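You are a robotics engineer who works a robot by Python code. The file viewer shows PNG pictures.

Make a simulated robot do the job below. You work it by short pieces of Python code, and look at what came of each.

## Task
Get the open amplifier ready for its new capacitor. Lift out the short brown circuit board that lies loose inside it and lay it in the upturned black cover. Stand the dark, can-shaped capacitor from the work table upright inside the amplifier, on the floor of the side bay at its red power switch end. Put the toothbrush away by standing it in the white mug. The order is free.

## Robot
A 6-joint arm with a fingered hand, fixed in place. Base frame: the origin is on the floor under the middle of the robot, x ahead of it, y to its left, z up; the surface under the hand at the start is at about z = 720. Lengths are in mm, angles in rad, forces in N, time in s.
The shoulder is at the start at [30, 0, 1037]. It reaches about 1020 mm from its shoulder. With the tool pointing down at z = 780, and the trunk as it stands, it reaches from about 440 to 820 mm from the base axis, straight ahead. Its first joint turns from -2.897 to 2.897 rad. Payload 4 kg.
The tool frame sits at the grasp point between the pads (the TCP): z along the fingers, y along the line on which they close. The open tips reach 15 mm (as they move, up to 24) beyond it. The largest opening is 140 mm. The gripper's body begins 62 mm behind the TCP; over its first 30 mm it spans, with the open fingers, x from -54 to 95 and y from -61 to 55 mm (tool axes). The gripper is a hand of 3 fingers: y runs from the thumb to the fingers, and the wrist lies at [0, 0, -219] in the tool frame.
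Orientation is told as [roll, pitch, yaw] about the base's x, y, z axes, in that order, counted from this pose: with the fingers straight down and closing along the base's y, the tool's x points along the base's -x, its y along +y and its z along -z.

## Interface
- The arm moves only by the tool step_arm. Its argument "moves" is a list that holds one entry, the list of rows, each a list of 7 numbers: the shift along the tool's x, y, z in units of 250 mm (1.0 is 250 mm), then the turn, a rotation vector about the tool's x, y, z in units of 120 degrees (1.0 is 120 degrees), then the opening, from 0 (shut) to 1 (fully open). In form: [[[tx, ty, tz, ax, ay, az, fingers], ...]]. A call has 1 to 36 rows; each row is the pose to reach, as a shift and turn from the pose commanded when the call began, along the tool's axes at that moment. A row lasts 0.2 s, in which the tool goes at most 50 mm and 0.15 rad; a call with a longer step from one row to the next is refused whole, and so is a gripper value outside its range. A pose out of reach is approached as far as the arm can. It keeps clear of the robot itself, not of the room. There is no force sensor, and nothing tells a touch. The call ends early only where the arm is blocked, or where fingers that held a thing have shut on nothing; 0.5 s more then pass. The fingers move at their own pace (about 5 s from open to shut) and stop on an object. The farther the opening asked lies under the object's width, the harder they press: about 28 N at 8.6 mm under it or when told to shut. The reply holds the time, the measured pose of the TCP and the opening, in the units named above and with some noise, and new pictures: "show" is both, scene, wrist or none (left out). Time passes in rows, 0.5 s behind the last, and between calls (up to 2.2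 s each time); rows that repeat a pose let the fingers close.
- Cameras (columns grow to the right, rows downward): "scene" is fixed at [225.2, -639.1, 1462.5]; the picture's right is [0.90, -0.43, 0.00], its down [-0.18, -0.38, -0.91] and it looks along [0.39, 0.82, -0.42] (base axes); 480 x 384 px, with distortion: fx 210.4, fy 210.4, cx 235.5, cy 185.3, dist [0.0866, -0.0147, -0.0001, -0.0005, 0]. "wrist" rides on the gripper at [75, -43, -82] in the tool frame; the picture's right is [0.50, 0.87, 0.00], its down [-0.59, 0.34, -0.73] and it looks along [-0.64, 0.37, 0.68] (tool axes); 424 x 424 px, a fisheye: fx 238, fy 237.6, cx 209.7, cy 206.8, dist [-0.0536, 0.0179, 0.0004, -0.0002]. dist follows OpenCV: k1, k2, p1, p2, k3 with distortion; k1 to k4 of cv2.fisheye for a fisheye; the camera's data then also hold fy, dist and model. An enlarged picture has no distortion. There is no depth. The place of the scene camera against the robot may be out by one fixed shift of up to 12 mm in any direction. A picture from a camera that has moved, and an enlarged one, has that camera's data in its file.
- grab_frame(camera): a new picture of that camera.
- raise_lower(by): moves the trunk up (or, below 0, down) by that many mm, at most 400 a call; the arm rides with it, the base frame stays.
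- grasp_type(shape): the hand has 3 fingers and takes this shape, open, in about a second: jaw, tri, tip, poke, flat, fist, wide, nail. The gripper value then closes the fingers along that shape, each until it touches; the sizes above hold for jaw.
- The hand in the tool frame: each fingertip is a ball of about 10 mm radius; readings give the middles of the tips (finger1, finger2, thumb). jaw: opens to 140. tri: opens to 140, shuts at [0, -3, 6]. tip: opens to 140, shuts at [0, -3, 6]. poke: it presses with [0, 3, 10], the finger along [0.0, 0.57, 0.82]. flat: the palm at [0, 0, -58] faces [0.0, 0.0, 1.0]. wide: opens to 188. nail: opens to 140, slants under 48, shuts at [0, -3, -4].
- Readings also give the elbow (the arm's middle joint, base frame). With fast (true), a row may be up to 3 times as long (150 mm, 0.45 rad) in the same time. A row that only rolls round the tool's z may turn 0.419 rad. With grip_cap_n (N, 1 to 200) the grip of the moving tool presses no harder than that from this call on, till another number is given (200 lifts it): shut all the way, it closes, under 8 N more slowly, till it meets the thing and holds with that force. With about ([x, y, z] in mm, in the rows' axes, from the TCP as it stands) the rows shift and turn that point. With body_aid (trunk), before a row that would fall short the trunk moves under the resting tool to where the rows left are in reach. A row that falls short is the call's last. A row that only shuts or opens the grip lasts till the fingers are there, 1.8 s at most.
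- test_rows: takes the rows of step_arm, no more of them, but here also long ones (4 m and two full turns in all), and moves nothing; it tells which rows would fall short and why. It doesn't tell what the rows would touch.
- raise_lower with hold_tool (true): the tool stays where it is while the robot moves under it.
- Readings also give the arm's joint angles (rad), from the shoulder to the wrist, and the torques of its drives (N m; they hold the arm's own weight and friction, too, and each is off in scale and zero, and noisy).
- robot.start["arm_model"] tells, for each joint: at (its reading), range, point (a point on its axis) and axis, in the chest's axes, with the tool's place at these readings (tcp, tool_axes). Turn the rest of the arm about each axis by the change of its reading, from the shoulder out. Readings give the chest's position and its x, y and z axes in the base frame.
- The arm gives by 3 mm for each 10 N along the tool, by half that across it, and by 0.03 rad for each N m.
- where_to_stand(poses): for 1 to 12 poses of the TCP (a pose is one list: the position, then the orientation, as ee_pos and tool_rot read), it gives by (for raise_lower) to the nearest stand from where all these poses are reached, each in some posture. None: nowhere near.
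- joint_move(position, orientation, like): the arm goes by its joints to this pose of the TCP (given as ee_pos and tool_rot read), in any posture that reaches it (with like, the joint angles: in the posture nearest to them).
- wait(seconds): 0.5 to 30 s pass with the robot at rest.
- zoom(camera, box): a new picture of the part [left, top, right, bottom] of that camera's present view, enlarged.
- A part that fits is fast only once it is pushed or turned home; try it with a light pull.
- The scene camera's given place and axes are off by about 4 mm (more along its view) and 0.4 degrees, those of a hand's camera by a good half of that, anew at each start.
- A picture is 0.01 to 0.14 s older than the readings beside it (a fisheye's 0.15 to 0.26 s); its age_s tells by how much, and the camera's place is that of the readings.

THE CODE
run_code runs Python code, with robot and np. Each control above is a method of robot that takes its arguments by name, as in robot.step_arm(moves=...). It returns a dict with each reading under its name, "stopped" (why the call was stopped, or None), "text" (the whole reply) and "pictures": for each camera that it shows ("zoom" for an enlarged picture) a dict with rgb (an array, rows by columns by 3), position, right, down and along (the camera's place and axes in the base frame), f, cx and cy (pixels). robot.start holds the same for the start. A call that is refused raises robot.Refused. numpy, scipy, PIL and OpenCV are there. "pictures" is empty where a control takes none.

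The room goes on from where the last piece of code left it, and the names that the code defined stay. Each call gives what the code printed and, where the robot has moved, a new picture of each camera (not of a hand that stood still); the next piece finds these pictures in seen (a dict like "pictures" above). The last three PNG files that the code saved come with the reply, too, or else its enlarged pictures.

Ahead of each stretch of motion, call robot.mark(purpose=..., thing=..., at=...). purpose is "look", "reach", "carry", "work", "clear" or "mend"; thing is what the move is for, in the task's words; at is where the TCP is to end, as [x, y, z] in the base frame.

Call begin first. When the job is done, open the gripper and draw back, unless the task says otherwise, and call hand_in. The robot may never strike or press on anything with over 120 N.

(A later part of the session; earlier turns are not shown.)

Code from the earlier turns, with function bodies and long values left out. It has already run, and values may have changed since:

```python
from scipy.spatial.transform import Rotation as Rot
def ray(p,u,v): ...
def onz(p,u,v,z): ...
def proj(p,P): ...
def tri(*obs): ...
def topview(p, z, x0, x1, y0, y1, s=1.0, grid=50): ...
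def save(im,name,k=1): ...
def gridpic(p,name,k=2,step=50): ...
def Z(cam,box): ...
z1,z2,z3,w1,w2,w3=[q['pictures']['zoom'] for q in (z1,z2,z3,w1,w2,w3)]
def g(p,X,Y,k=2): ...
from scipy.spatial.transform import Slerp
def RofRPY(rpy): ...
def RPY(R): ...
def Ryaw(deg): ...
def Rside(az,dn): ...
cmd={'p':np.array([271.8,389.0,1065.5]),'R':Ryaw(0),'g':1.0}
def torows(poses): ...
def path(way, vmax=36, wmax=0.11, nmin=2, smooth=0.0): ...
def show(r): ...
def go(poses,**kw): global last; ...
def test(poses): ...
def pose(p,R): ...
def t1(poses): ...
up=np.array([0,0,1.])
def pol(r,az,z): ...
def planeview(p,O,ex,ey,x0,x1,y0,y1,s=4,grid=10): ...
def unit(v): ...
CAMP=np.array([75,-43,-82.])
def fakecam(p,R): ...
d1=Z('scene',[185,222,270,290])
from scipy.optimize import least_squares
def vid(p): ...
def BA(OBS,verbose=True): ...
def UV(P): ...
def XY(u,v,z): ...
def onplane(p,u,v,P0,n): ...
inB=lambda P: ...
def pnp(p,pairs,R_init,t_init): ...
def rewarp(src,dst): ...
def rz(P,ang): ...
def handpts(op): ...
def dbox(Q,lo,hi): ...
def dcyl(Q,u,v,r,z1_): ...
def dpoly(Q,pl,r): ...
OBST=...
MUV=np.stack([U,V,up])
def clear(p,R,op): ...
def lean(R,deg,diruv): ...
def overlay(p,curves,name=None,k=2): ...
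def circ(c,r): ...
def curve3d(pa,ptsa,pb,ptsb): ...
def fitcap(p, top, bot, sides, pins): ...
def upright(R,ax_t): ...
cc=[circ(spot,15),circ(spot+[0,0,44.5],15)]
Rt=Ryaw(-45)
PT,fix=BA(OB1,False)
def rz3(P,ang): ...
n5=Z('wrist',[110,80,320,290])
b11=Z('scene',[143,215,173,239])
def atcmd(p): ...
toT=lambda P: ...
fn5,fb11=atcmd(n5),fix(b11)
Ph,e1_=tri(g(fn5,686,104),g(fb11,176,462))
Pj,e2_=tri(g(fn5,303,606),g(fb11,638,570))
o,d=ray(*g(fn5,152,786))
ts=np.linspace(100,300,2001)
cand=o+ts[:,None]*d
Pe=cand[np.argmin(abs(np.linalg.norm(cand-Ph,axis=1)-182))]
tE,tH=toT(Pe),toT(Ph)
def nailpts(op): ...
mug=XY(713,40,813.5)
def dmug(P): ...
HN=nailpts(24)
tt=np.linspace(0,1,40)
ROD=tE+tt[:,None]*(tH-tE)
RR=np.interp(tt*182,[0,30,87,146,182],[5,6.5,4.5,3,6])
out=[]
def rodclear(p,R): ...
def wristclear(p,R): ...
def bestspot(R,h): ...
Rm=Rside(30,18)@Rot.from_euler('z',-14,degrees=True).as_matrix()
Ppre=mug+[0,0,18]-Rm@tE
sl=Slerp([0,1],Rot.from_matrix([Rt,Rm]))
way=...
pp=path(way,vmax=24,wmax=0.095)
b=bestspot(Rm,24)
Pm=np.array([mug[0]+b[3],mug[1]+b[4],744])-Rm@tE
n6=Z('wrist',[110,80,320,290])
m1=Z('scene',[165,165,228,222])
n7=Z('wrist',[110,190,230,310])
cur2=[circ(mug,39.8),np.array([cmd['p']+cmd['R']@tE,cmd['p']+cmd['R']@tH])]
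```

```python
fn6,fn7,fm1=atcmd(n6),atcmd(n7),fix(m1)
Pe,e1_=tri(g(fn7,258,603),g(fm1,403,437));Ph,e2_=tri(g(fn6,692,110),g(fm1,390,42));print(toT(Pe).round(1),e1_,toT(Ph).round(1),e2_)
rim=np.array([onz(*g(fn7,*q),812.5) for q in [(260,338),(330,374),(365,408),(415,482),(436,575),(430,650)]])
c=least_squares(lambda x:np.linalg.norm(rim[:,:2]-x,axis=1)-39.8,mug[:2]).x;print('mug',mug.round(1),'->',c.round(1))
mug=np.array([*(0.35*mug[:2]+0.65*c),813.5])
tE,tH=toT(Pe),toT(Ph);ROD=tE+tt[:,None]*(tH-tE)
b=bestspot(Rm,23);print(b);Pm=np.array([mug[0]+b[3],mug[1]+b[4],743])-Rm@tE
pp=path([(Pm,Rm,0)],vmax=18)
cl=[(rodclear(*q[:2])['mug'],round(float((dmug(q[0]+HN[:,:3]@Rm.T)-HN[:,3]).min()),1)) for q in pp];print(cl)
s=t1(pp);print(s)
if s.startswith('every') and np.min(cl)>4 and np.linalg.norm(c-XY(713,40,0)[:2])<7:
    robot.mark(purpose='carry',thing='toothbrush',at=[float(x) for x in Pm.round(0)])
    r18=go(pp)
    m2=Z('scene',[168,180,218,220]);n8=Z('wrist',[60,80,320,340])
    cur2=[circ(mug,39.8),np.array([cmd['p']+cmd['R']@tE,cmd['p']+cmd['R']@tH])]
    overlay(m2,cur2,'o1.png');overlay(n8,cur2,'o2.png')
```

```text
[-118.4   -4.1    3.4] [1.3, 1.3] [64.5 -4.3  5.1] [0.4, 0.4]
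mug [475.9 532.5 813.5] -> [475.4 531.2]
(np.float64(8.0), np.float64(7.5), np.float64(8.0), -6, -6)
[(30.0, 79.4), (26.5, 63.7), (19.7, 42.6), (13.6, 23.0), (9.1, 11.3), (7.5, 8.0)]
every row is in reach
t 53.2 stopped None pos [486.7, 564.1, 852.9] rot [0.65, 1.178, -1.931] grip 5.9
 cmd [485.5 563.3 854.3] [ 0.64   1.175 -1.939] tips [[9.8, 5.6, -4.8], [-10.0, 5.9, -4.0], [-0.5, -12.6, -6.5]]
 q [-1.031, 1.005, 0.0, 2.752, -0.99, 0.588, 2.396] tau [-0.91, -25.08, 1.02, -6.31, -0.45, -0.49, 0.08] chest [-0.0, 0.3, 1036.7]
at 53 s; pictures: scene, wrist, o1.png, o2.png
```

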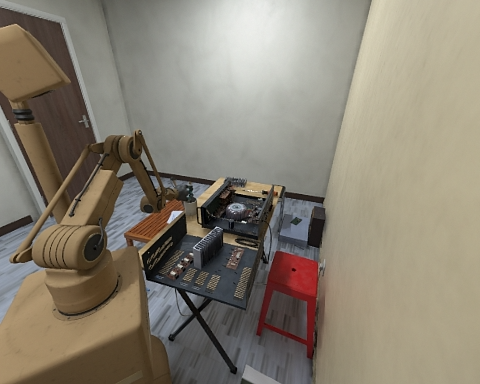

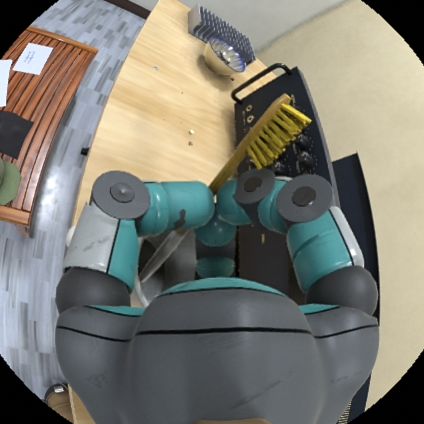

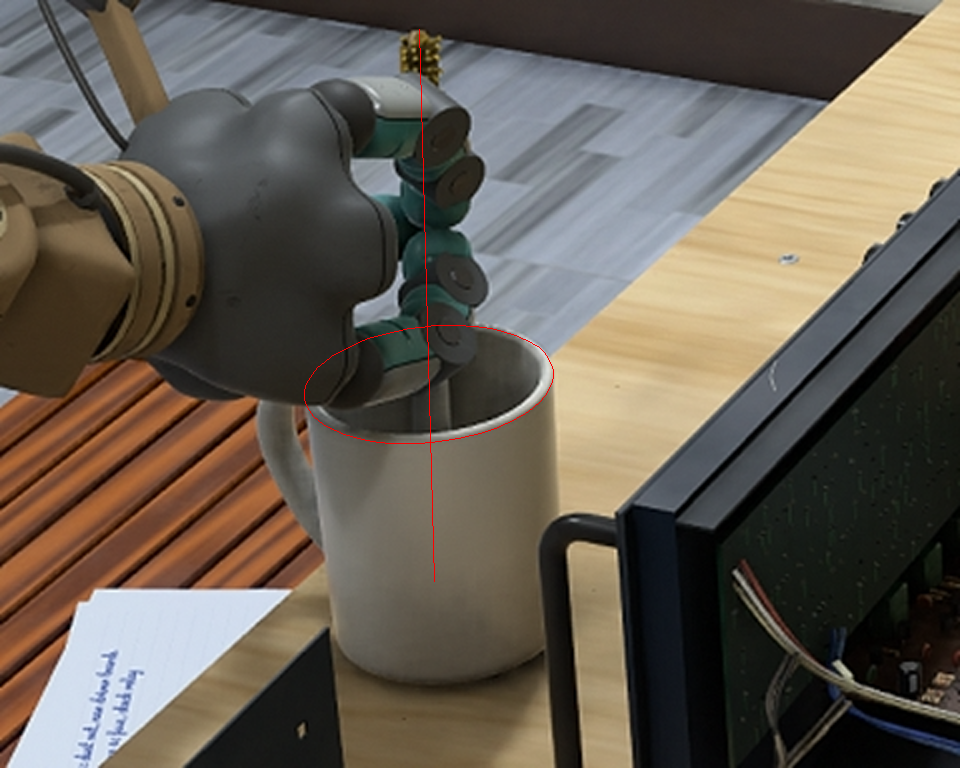

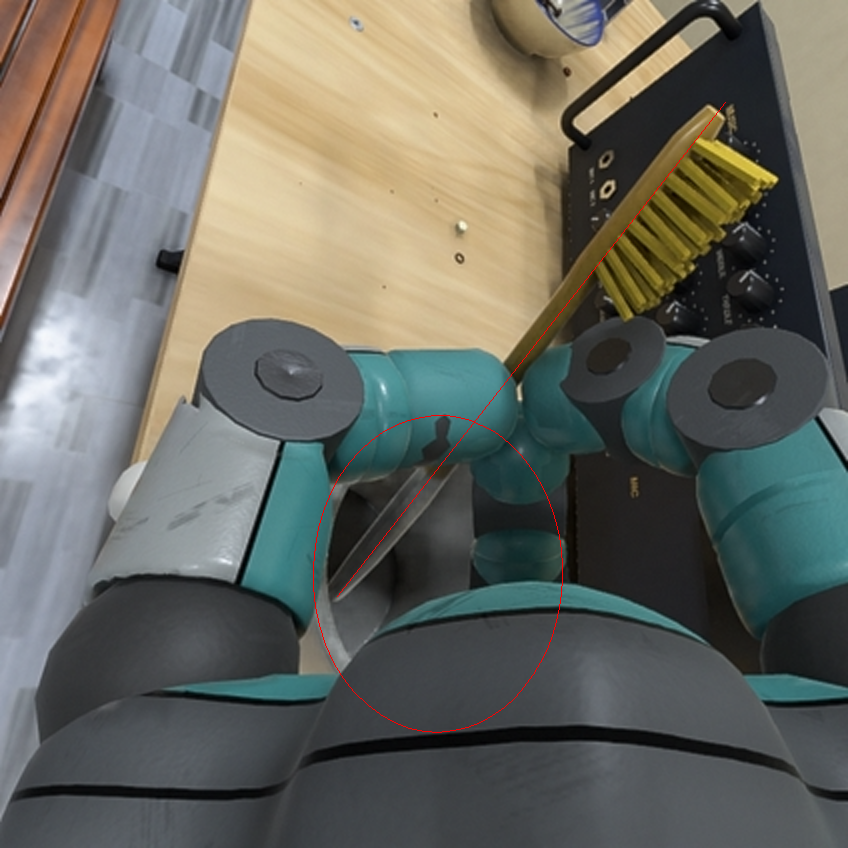

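```python
Pend=Pm-Rm[:,2]*85+up*55
robot.mark(purpose='clear',thing='toothbrush',at=[float(x) for x in Pend.round(0)])
r19=go([(Pm,Rm,0.12),(Pm,Rm,0.18)])
m3=Z('scene',[168,180,218,220]);n9=Z('wrist',[60,80,320,340])
overlay(m3,cur2[:1],'o1.png');overlay(n9,cur2[:1],'o2.png')
```

```text
t 54.6 stopped None pos [486.9, 564.4, 852.5] rot [0.65, 1.178, -1.931] grip 24.4
 cmd [485.5 563.3 854.3] [ 0.64   1.175 -1.939] tips [[19.3, 10.4, -3.8], [-19.2, 12.0, -4.0], [0.7, -22.4, -3.8]]
 q [-1.031, 1.005, 0.0, 2.752, -0.99, 0.588, 2.396] tau [-1.05, -24.71, 0.86, -6.3, -0.54, -0.6, 0.07] chest [-0.0, 0.3, 1036.6]
at 55 s; pictures: scene, wrist, o1.png, o2.png
```

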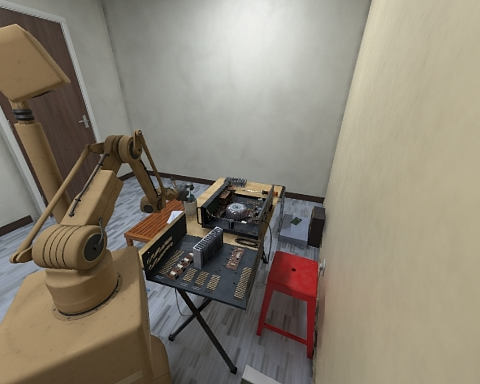

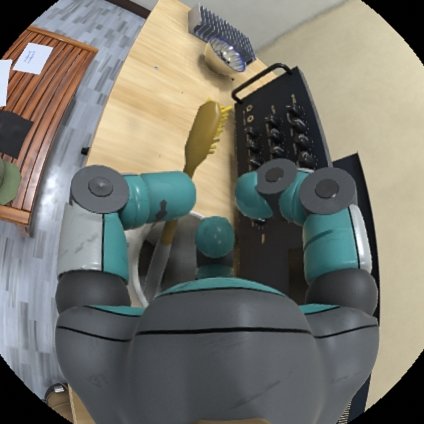

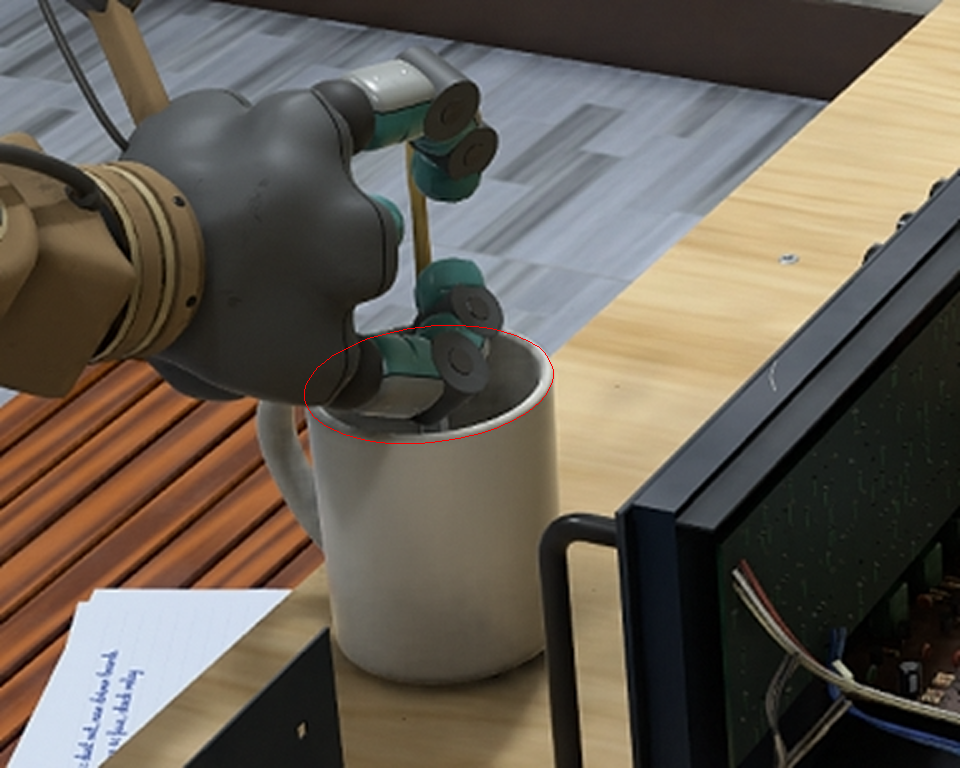

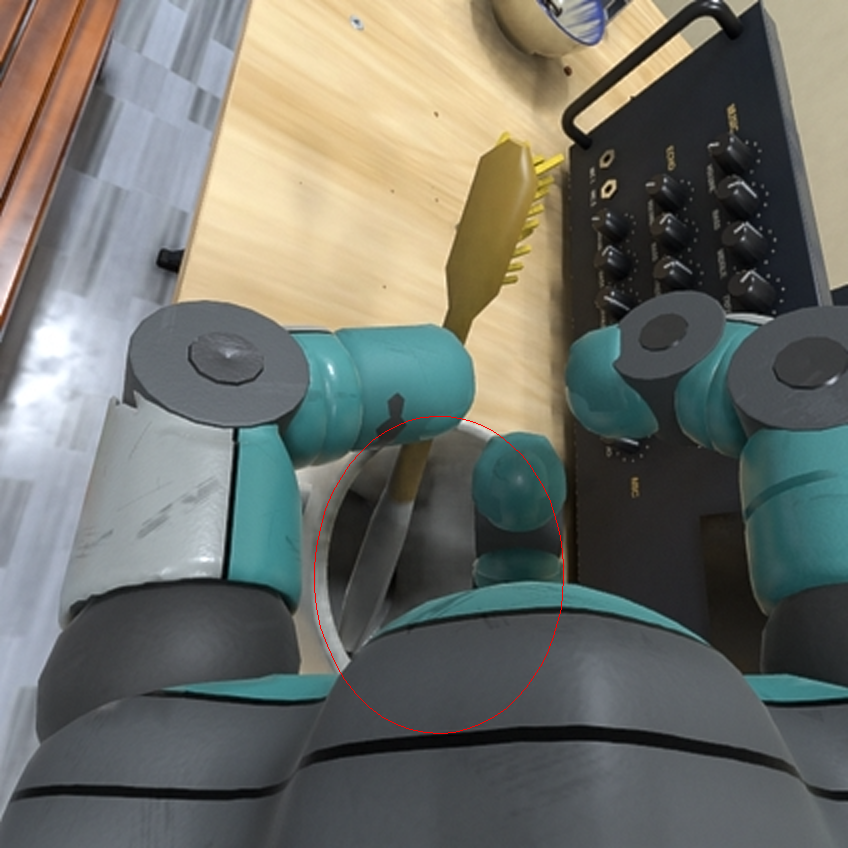

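```python
bk=-unit([Rm[0,2],Rm[1,2],0])
Pend=Pm+bk*85+up*105
Rend=Slerp([0,1],Rot.from_matrix([Rm,Rt]))(0.3).as_matrix()
pp=path([(Pm+bk*14+up*24,Rm,0.2),(Pm+bk*50+up*62,Slerp([0,1],Rot.from_matrix([Rm,Rend]))(0.3).as_matrix(),0.55),(Pend,Rend,1.0)],vmax=11,wmax=0.06)
cl=[round(float((dmug(q[0]+H[:,:3]@q[1].T)-H[:,3]).min()),1) for q in pp for H in [nailpts(q[2]*140) if q[2]<0.3 else handpts(q[2]*140)]]
s=t1(pp);print(len(pp),s,cl,min(wristclear(*q[:2]) for q in pp))
if s.startswith('every') and min(cl)>5:
    robot.mark(purpose='clear',thing='toothbrush',at=[float(x) for x in Pend.round(0)])
    r20=go(pp,grip_cap_n=200)
    f1_=Z('scene',[168,180,218,220]);overlay(f1_,cur2[:1],'o1.png')
    f2_=Z('scene',[130,160,310,310]);save(np.hstack([z1['rgb'],f2_['rgb']]),'o2.png',1.6)
    f3_=Z('wrist',[110,120,300,310]);gridpic(f3_,'o3.png')
```

```text
16 every row is in reach [8.5, 8.3, 12.5, 20.4, 29.2, 41.8, 46.7, 52.7, 60.2, 68.6, 77.5, 86.1, 93.7, 100.1, 104.4, 105.8] 71.5
t 58.3 stopped None pos [411.1, 520.4, 960.6] rot [0.587, 0.764, -1.57] grip 83.3
 cmd [411.8 520.8 959.3] [ 0.59   0.765 -1.569] tips [[45.1, 26.7, 5.3], [-45.1, 25.3, 5.2], [-0.5, -52.5, 6.0]]
 q [-0.988, 0.485, 0.0, 2.492, -0.237, 0.667, 1.346] tau [-0.44, -17.7, 0.6, -8.18, -0.21, -0.98, 0.15] chest [-0.0, 0.3, 1036.6]
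at 59 s; pictures: scene, wrist, o1.png, o2.png, o3.png
```

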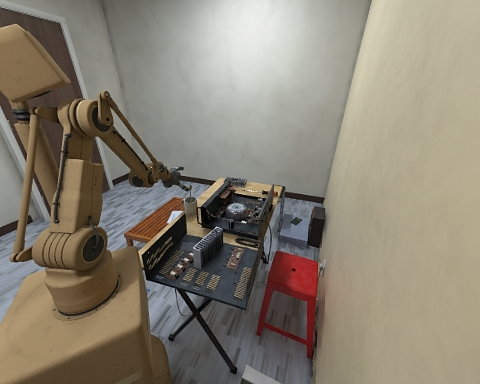

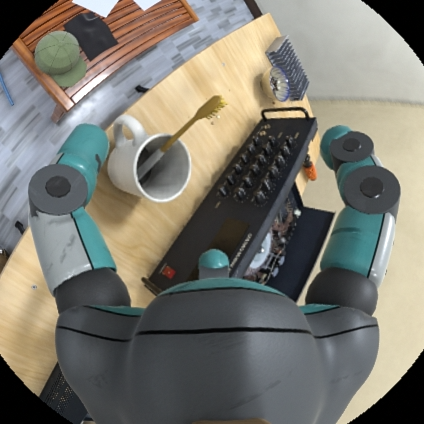

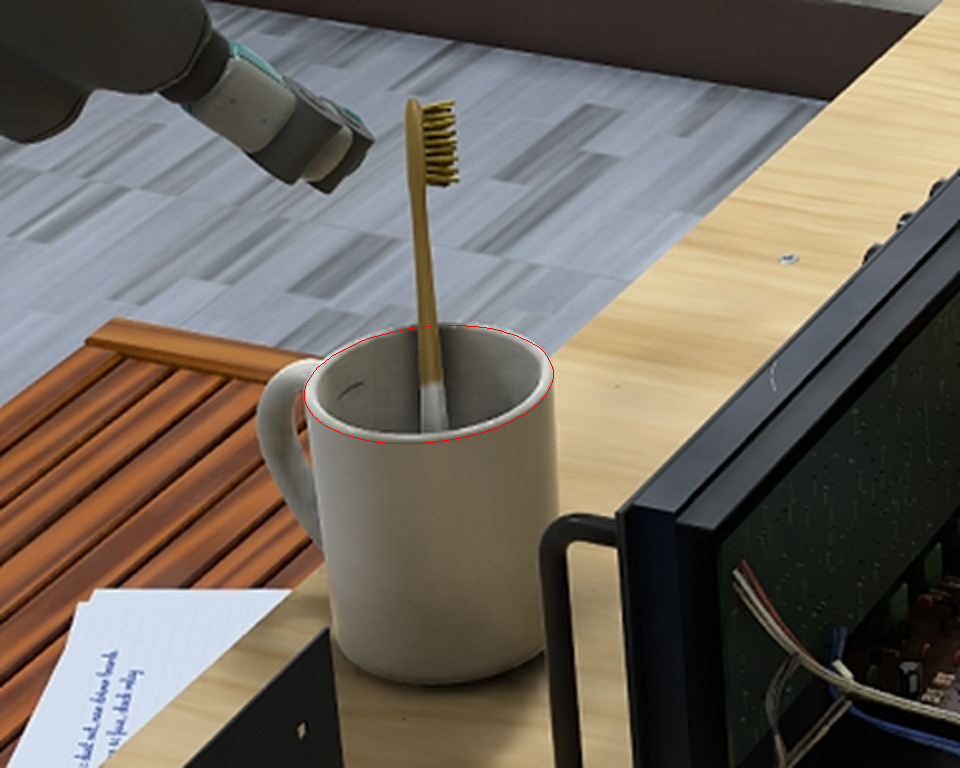

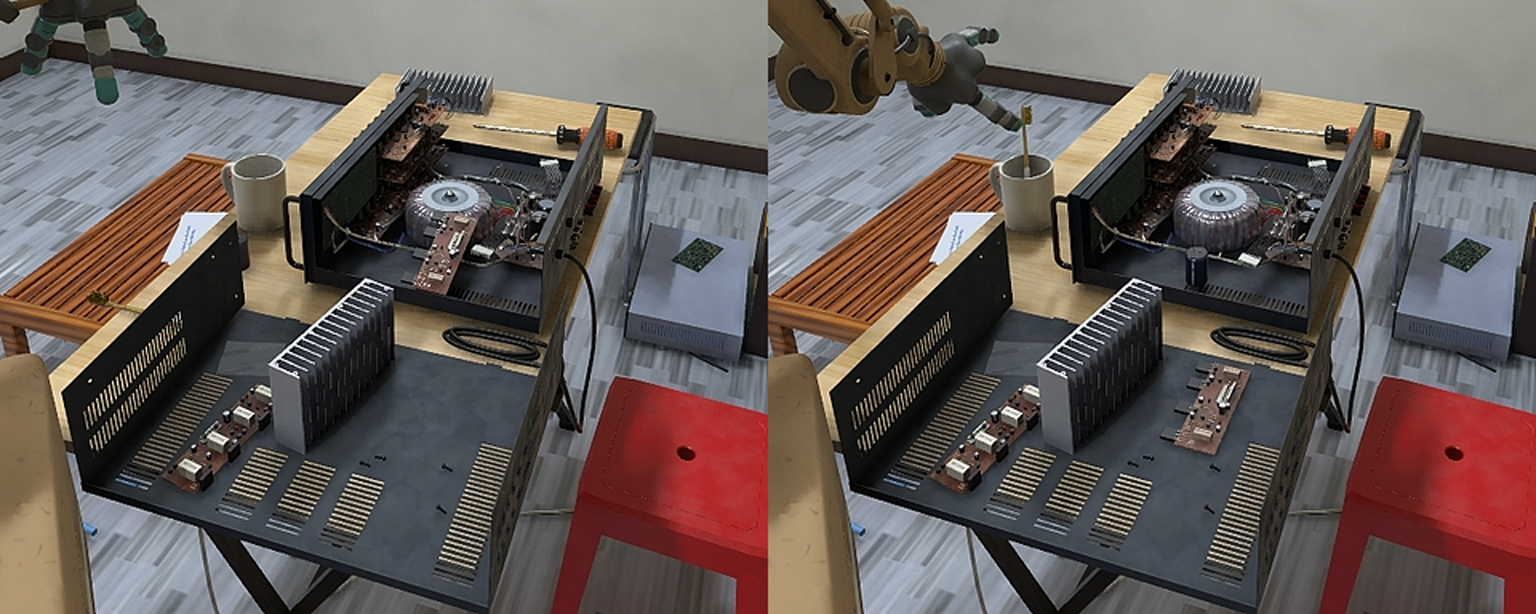

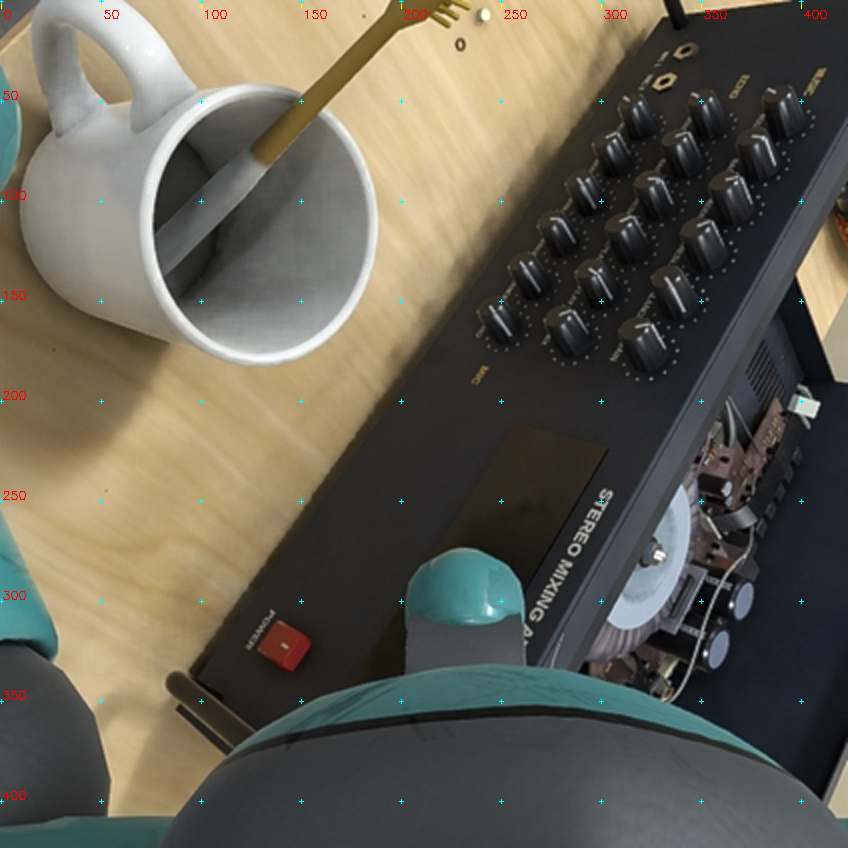

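```python
q1=Z('scene',[200,195,268,245]);overlay(q1,cc,'o1.png')
q2=Z('scene',[185,222,270,290]);save(np.hstack([d1['rgb'],q2['rgb']]),'o2.png',1.5)
q3=Z('scene',[168,180,218,220]);q4=Z('wrist',[95,75,245,225]);save(np.hstack([q3['rgb'],q4['rgb'][:384]]),'o3.png',1.5)
Wf=robot.grab_frame(camera='wrist')['pictures']['wrist']
Ph,e=tri(g(fix(f1_),414,100),(fix(Wf),219,97));H=handpts(140)
print('brush head',Ph,e,'nearest hand point',(np.linalg.norm(cmd['p']+H[:,:3]@cmd['R'].T-Ph,axis=1)-H[:,3]).min().round(0))
```

```text
brush head [494.9 606.8 878.7] [1.0, 1.0] nearest hand point 145.0
at 59 s; pictures: o1.png, o2.png, o3.png
```

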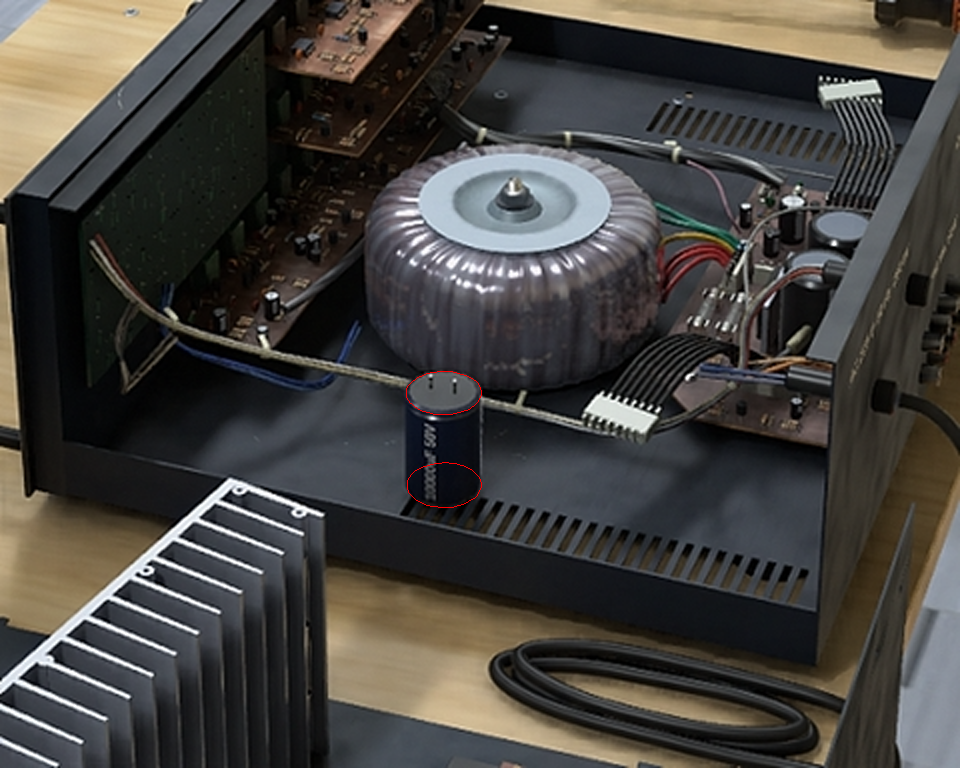

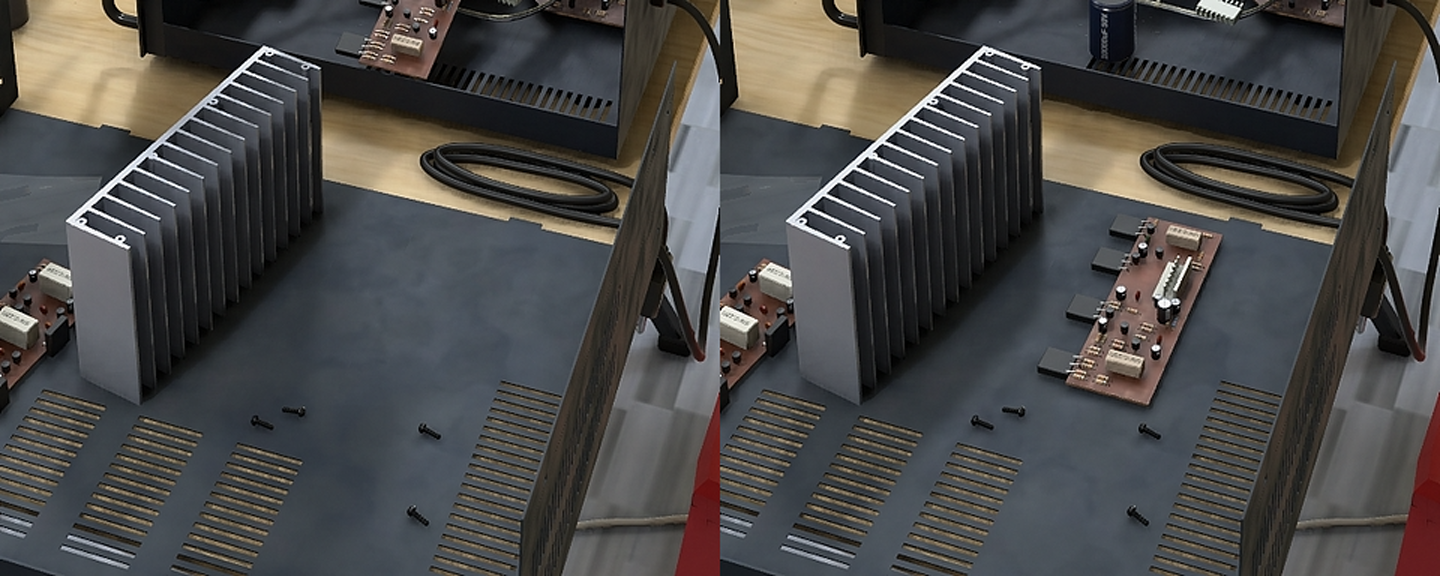

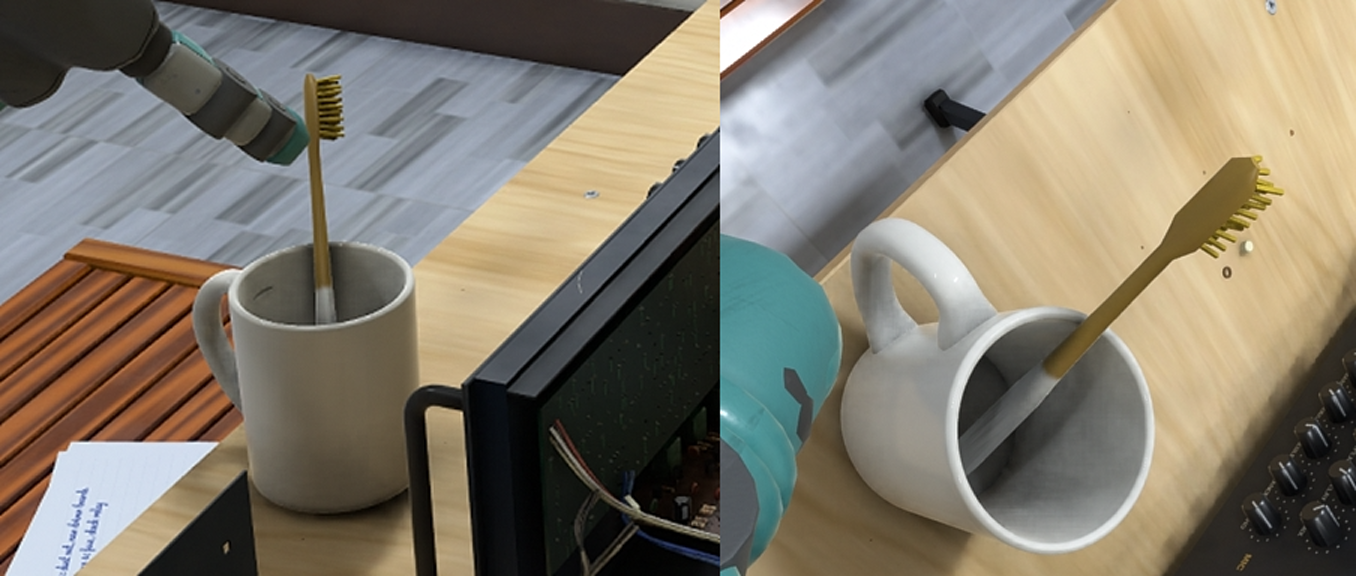

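Request:
hand_in()

```text
Handed in.
```

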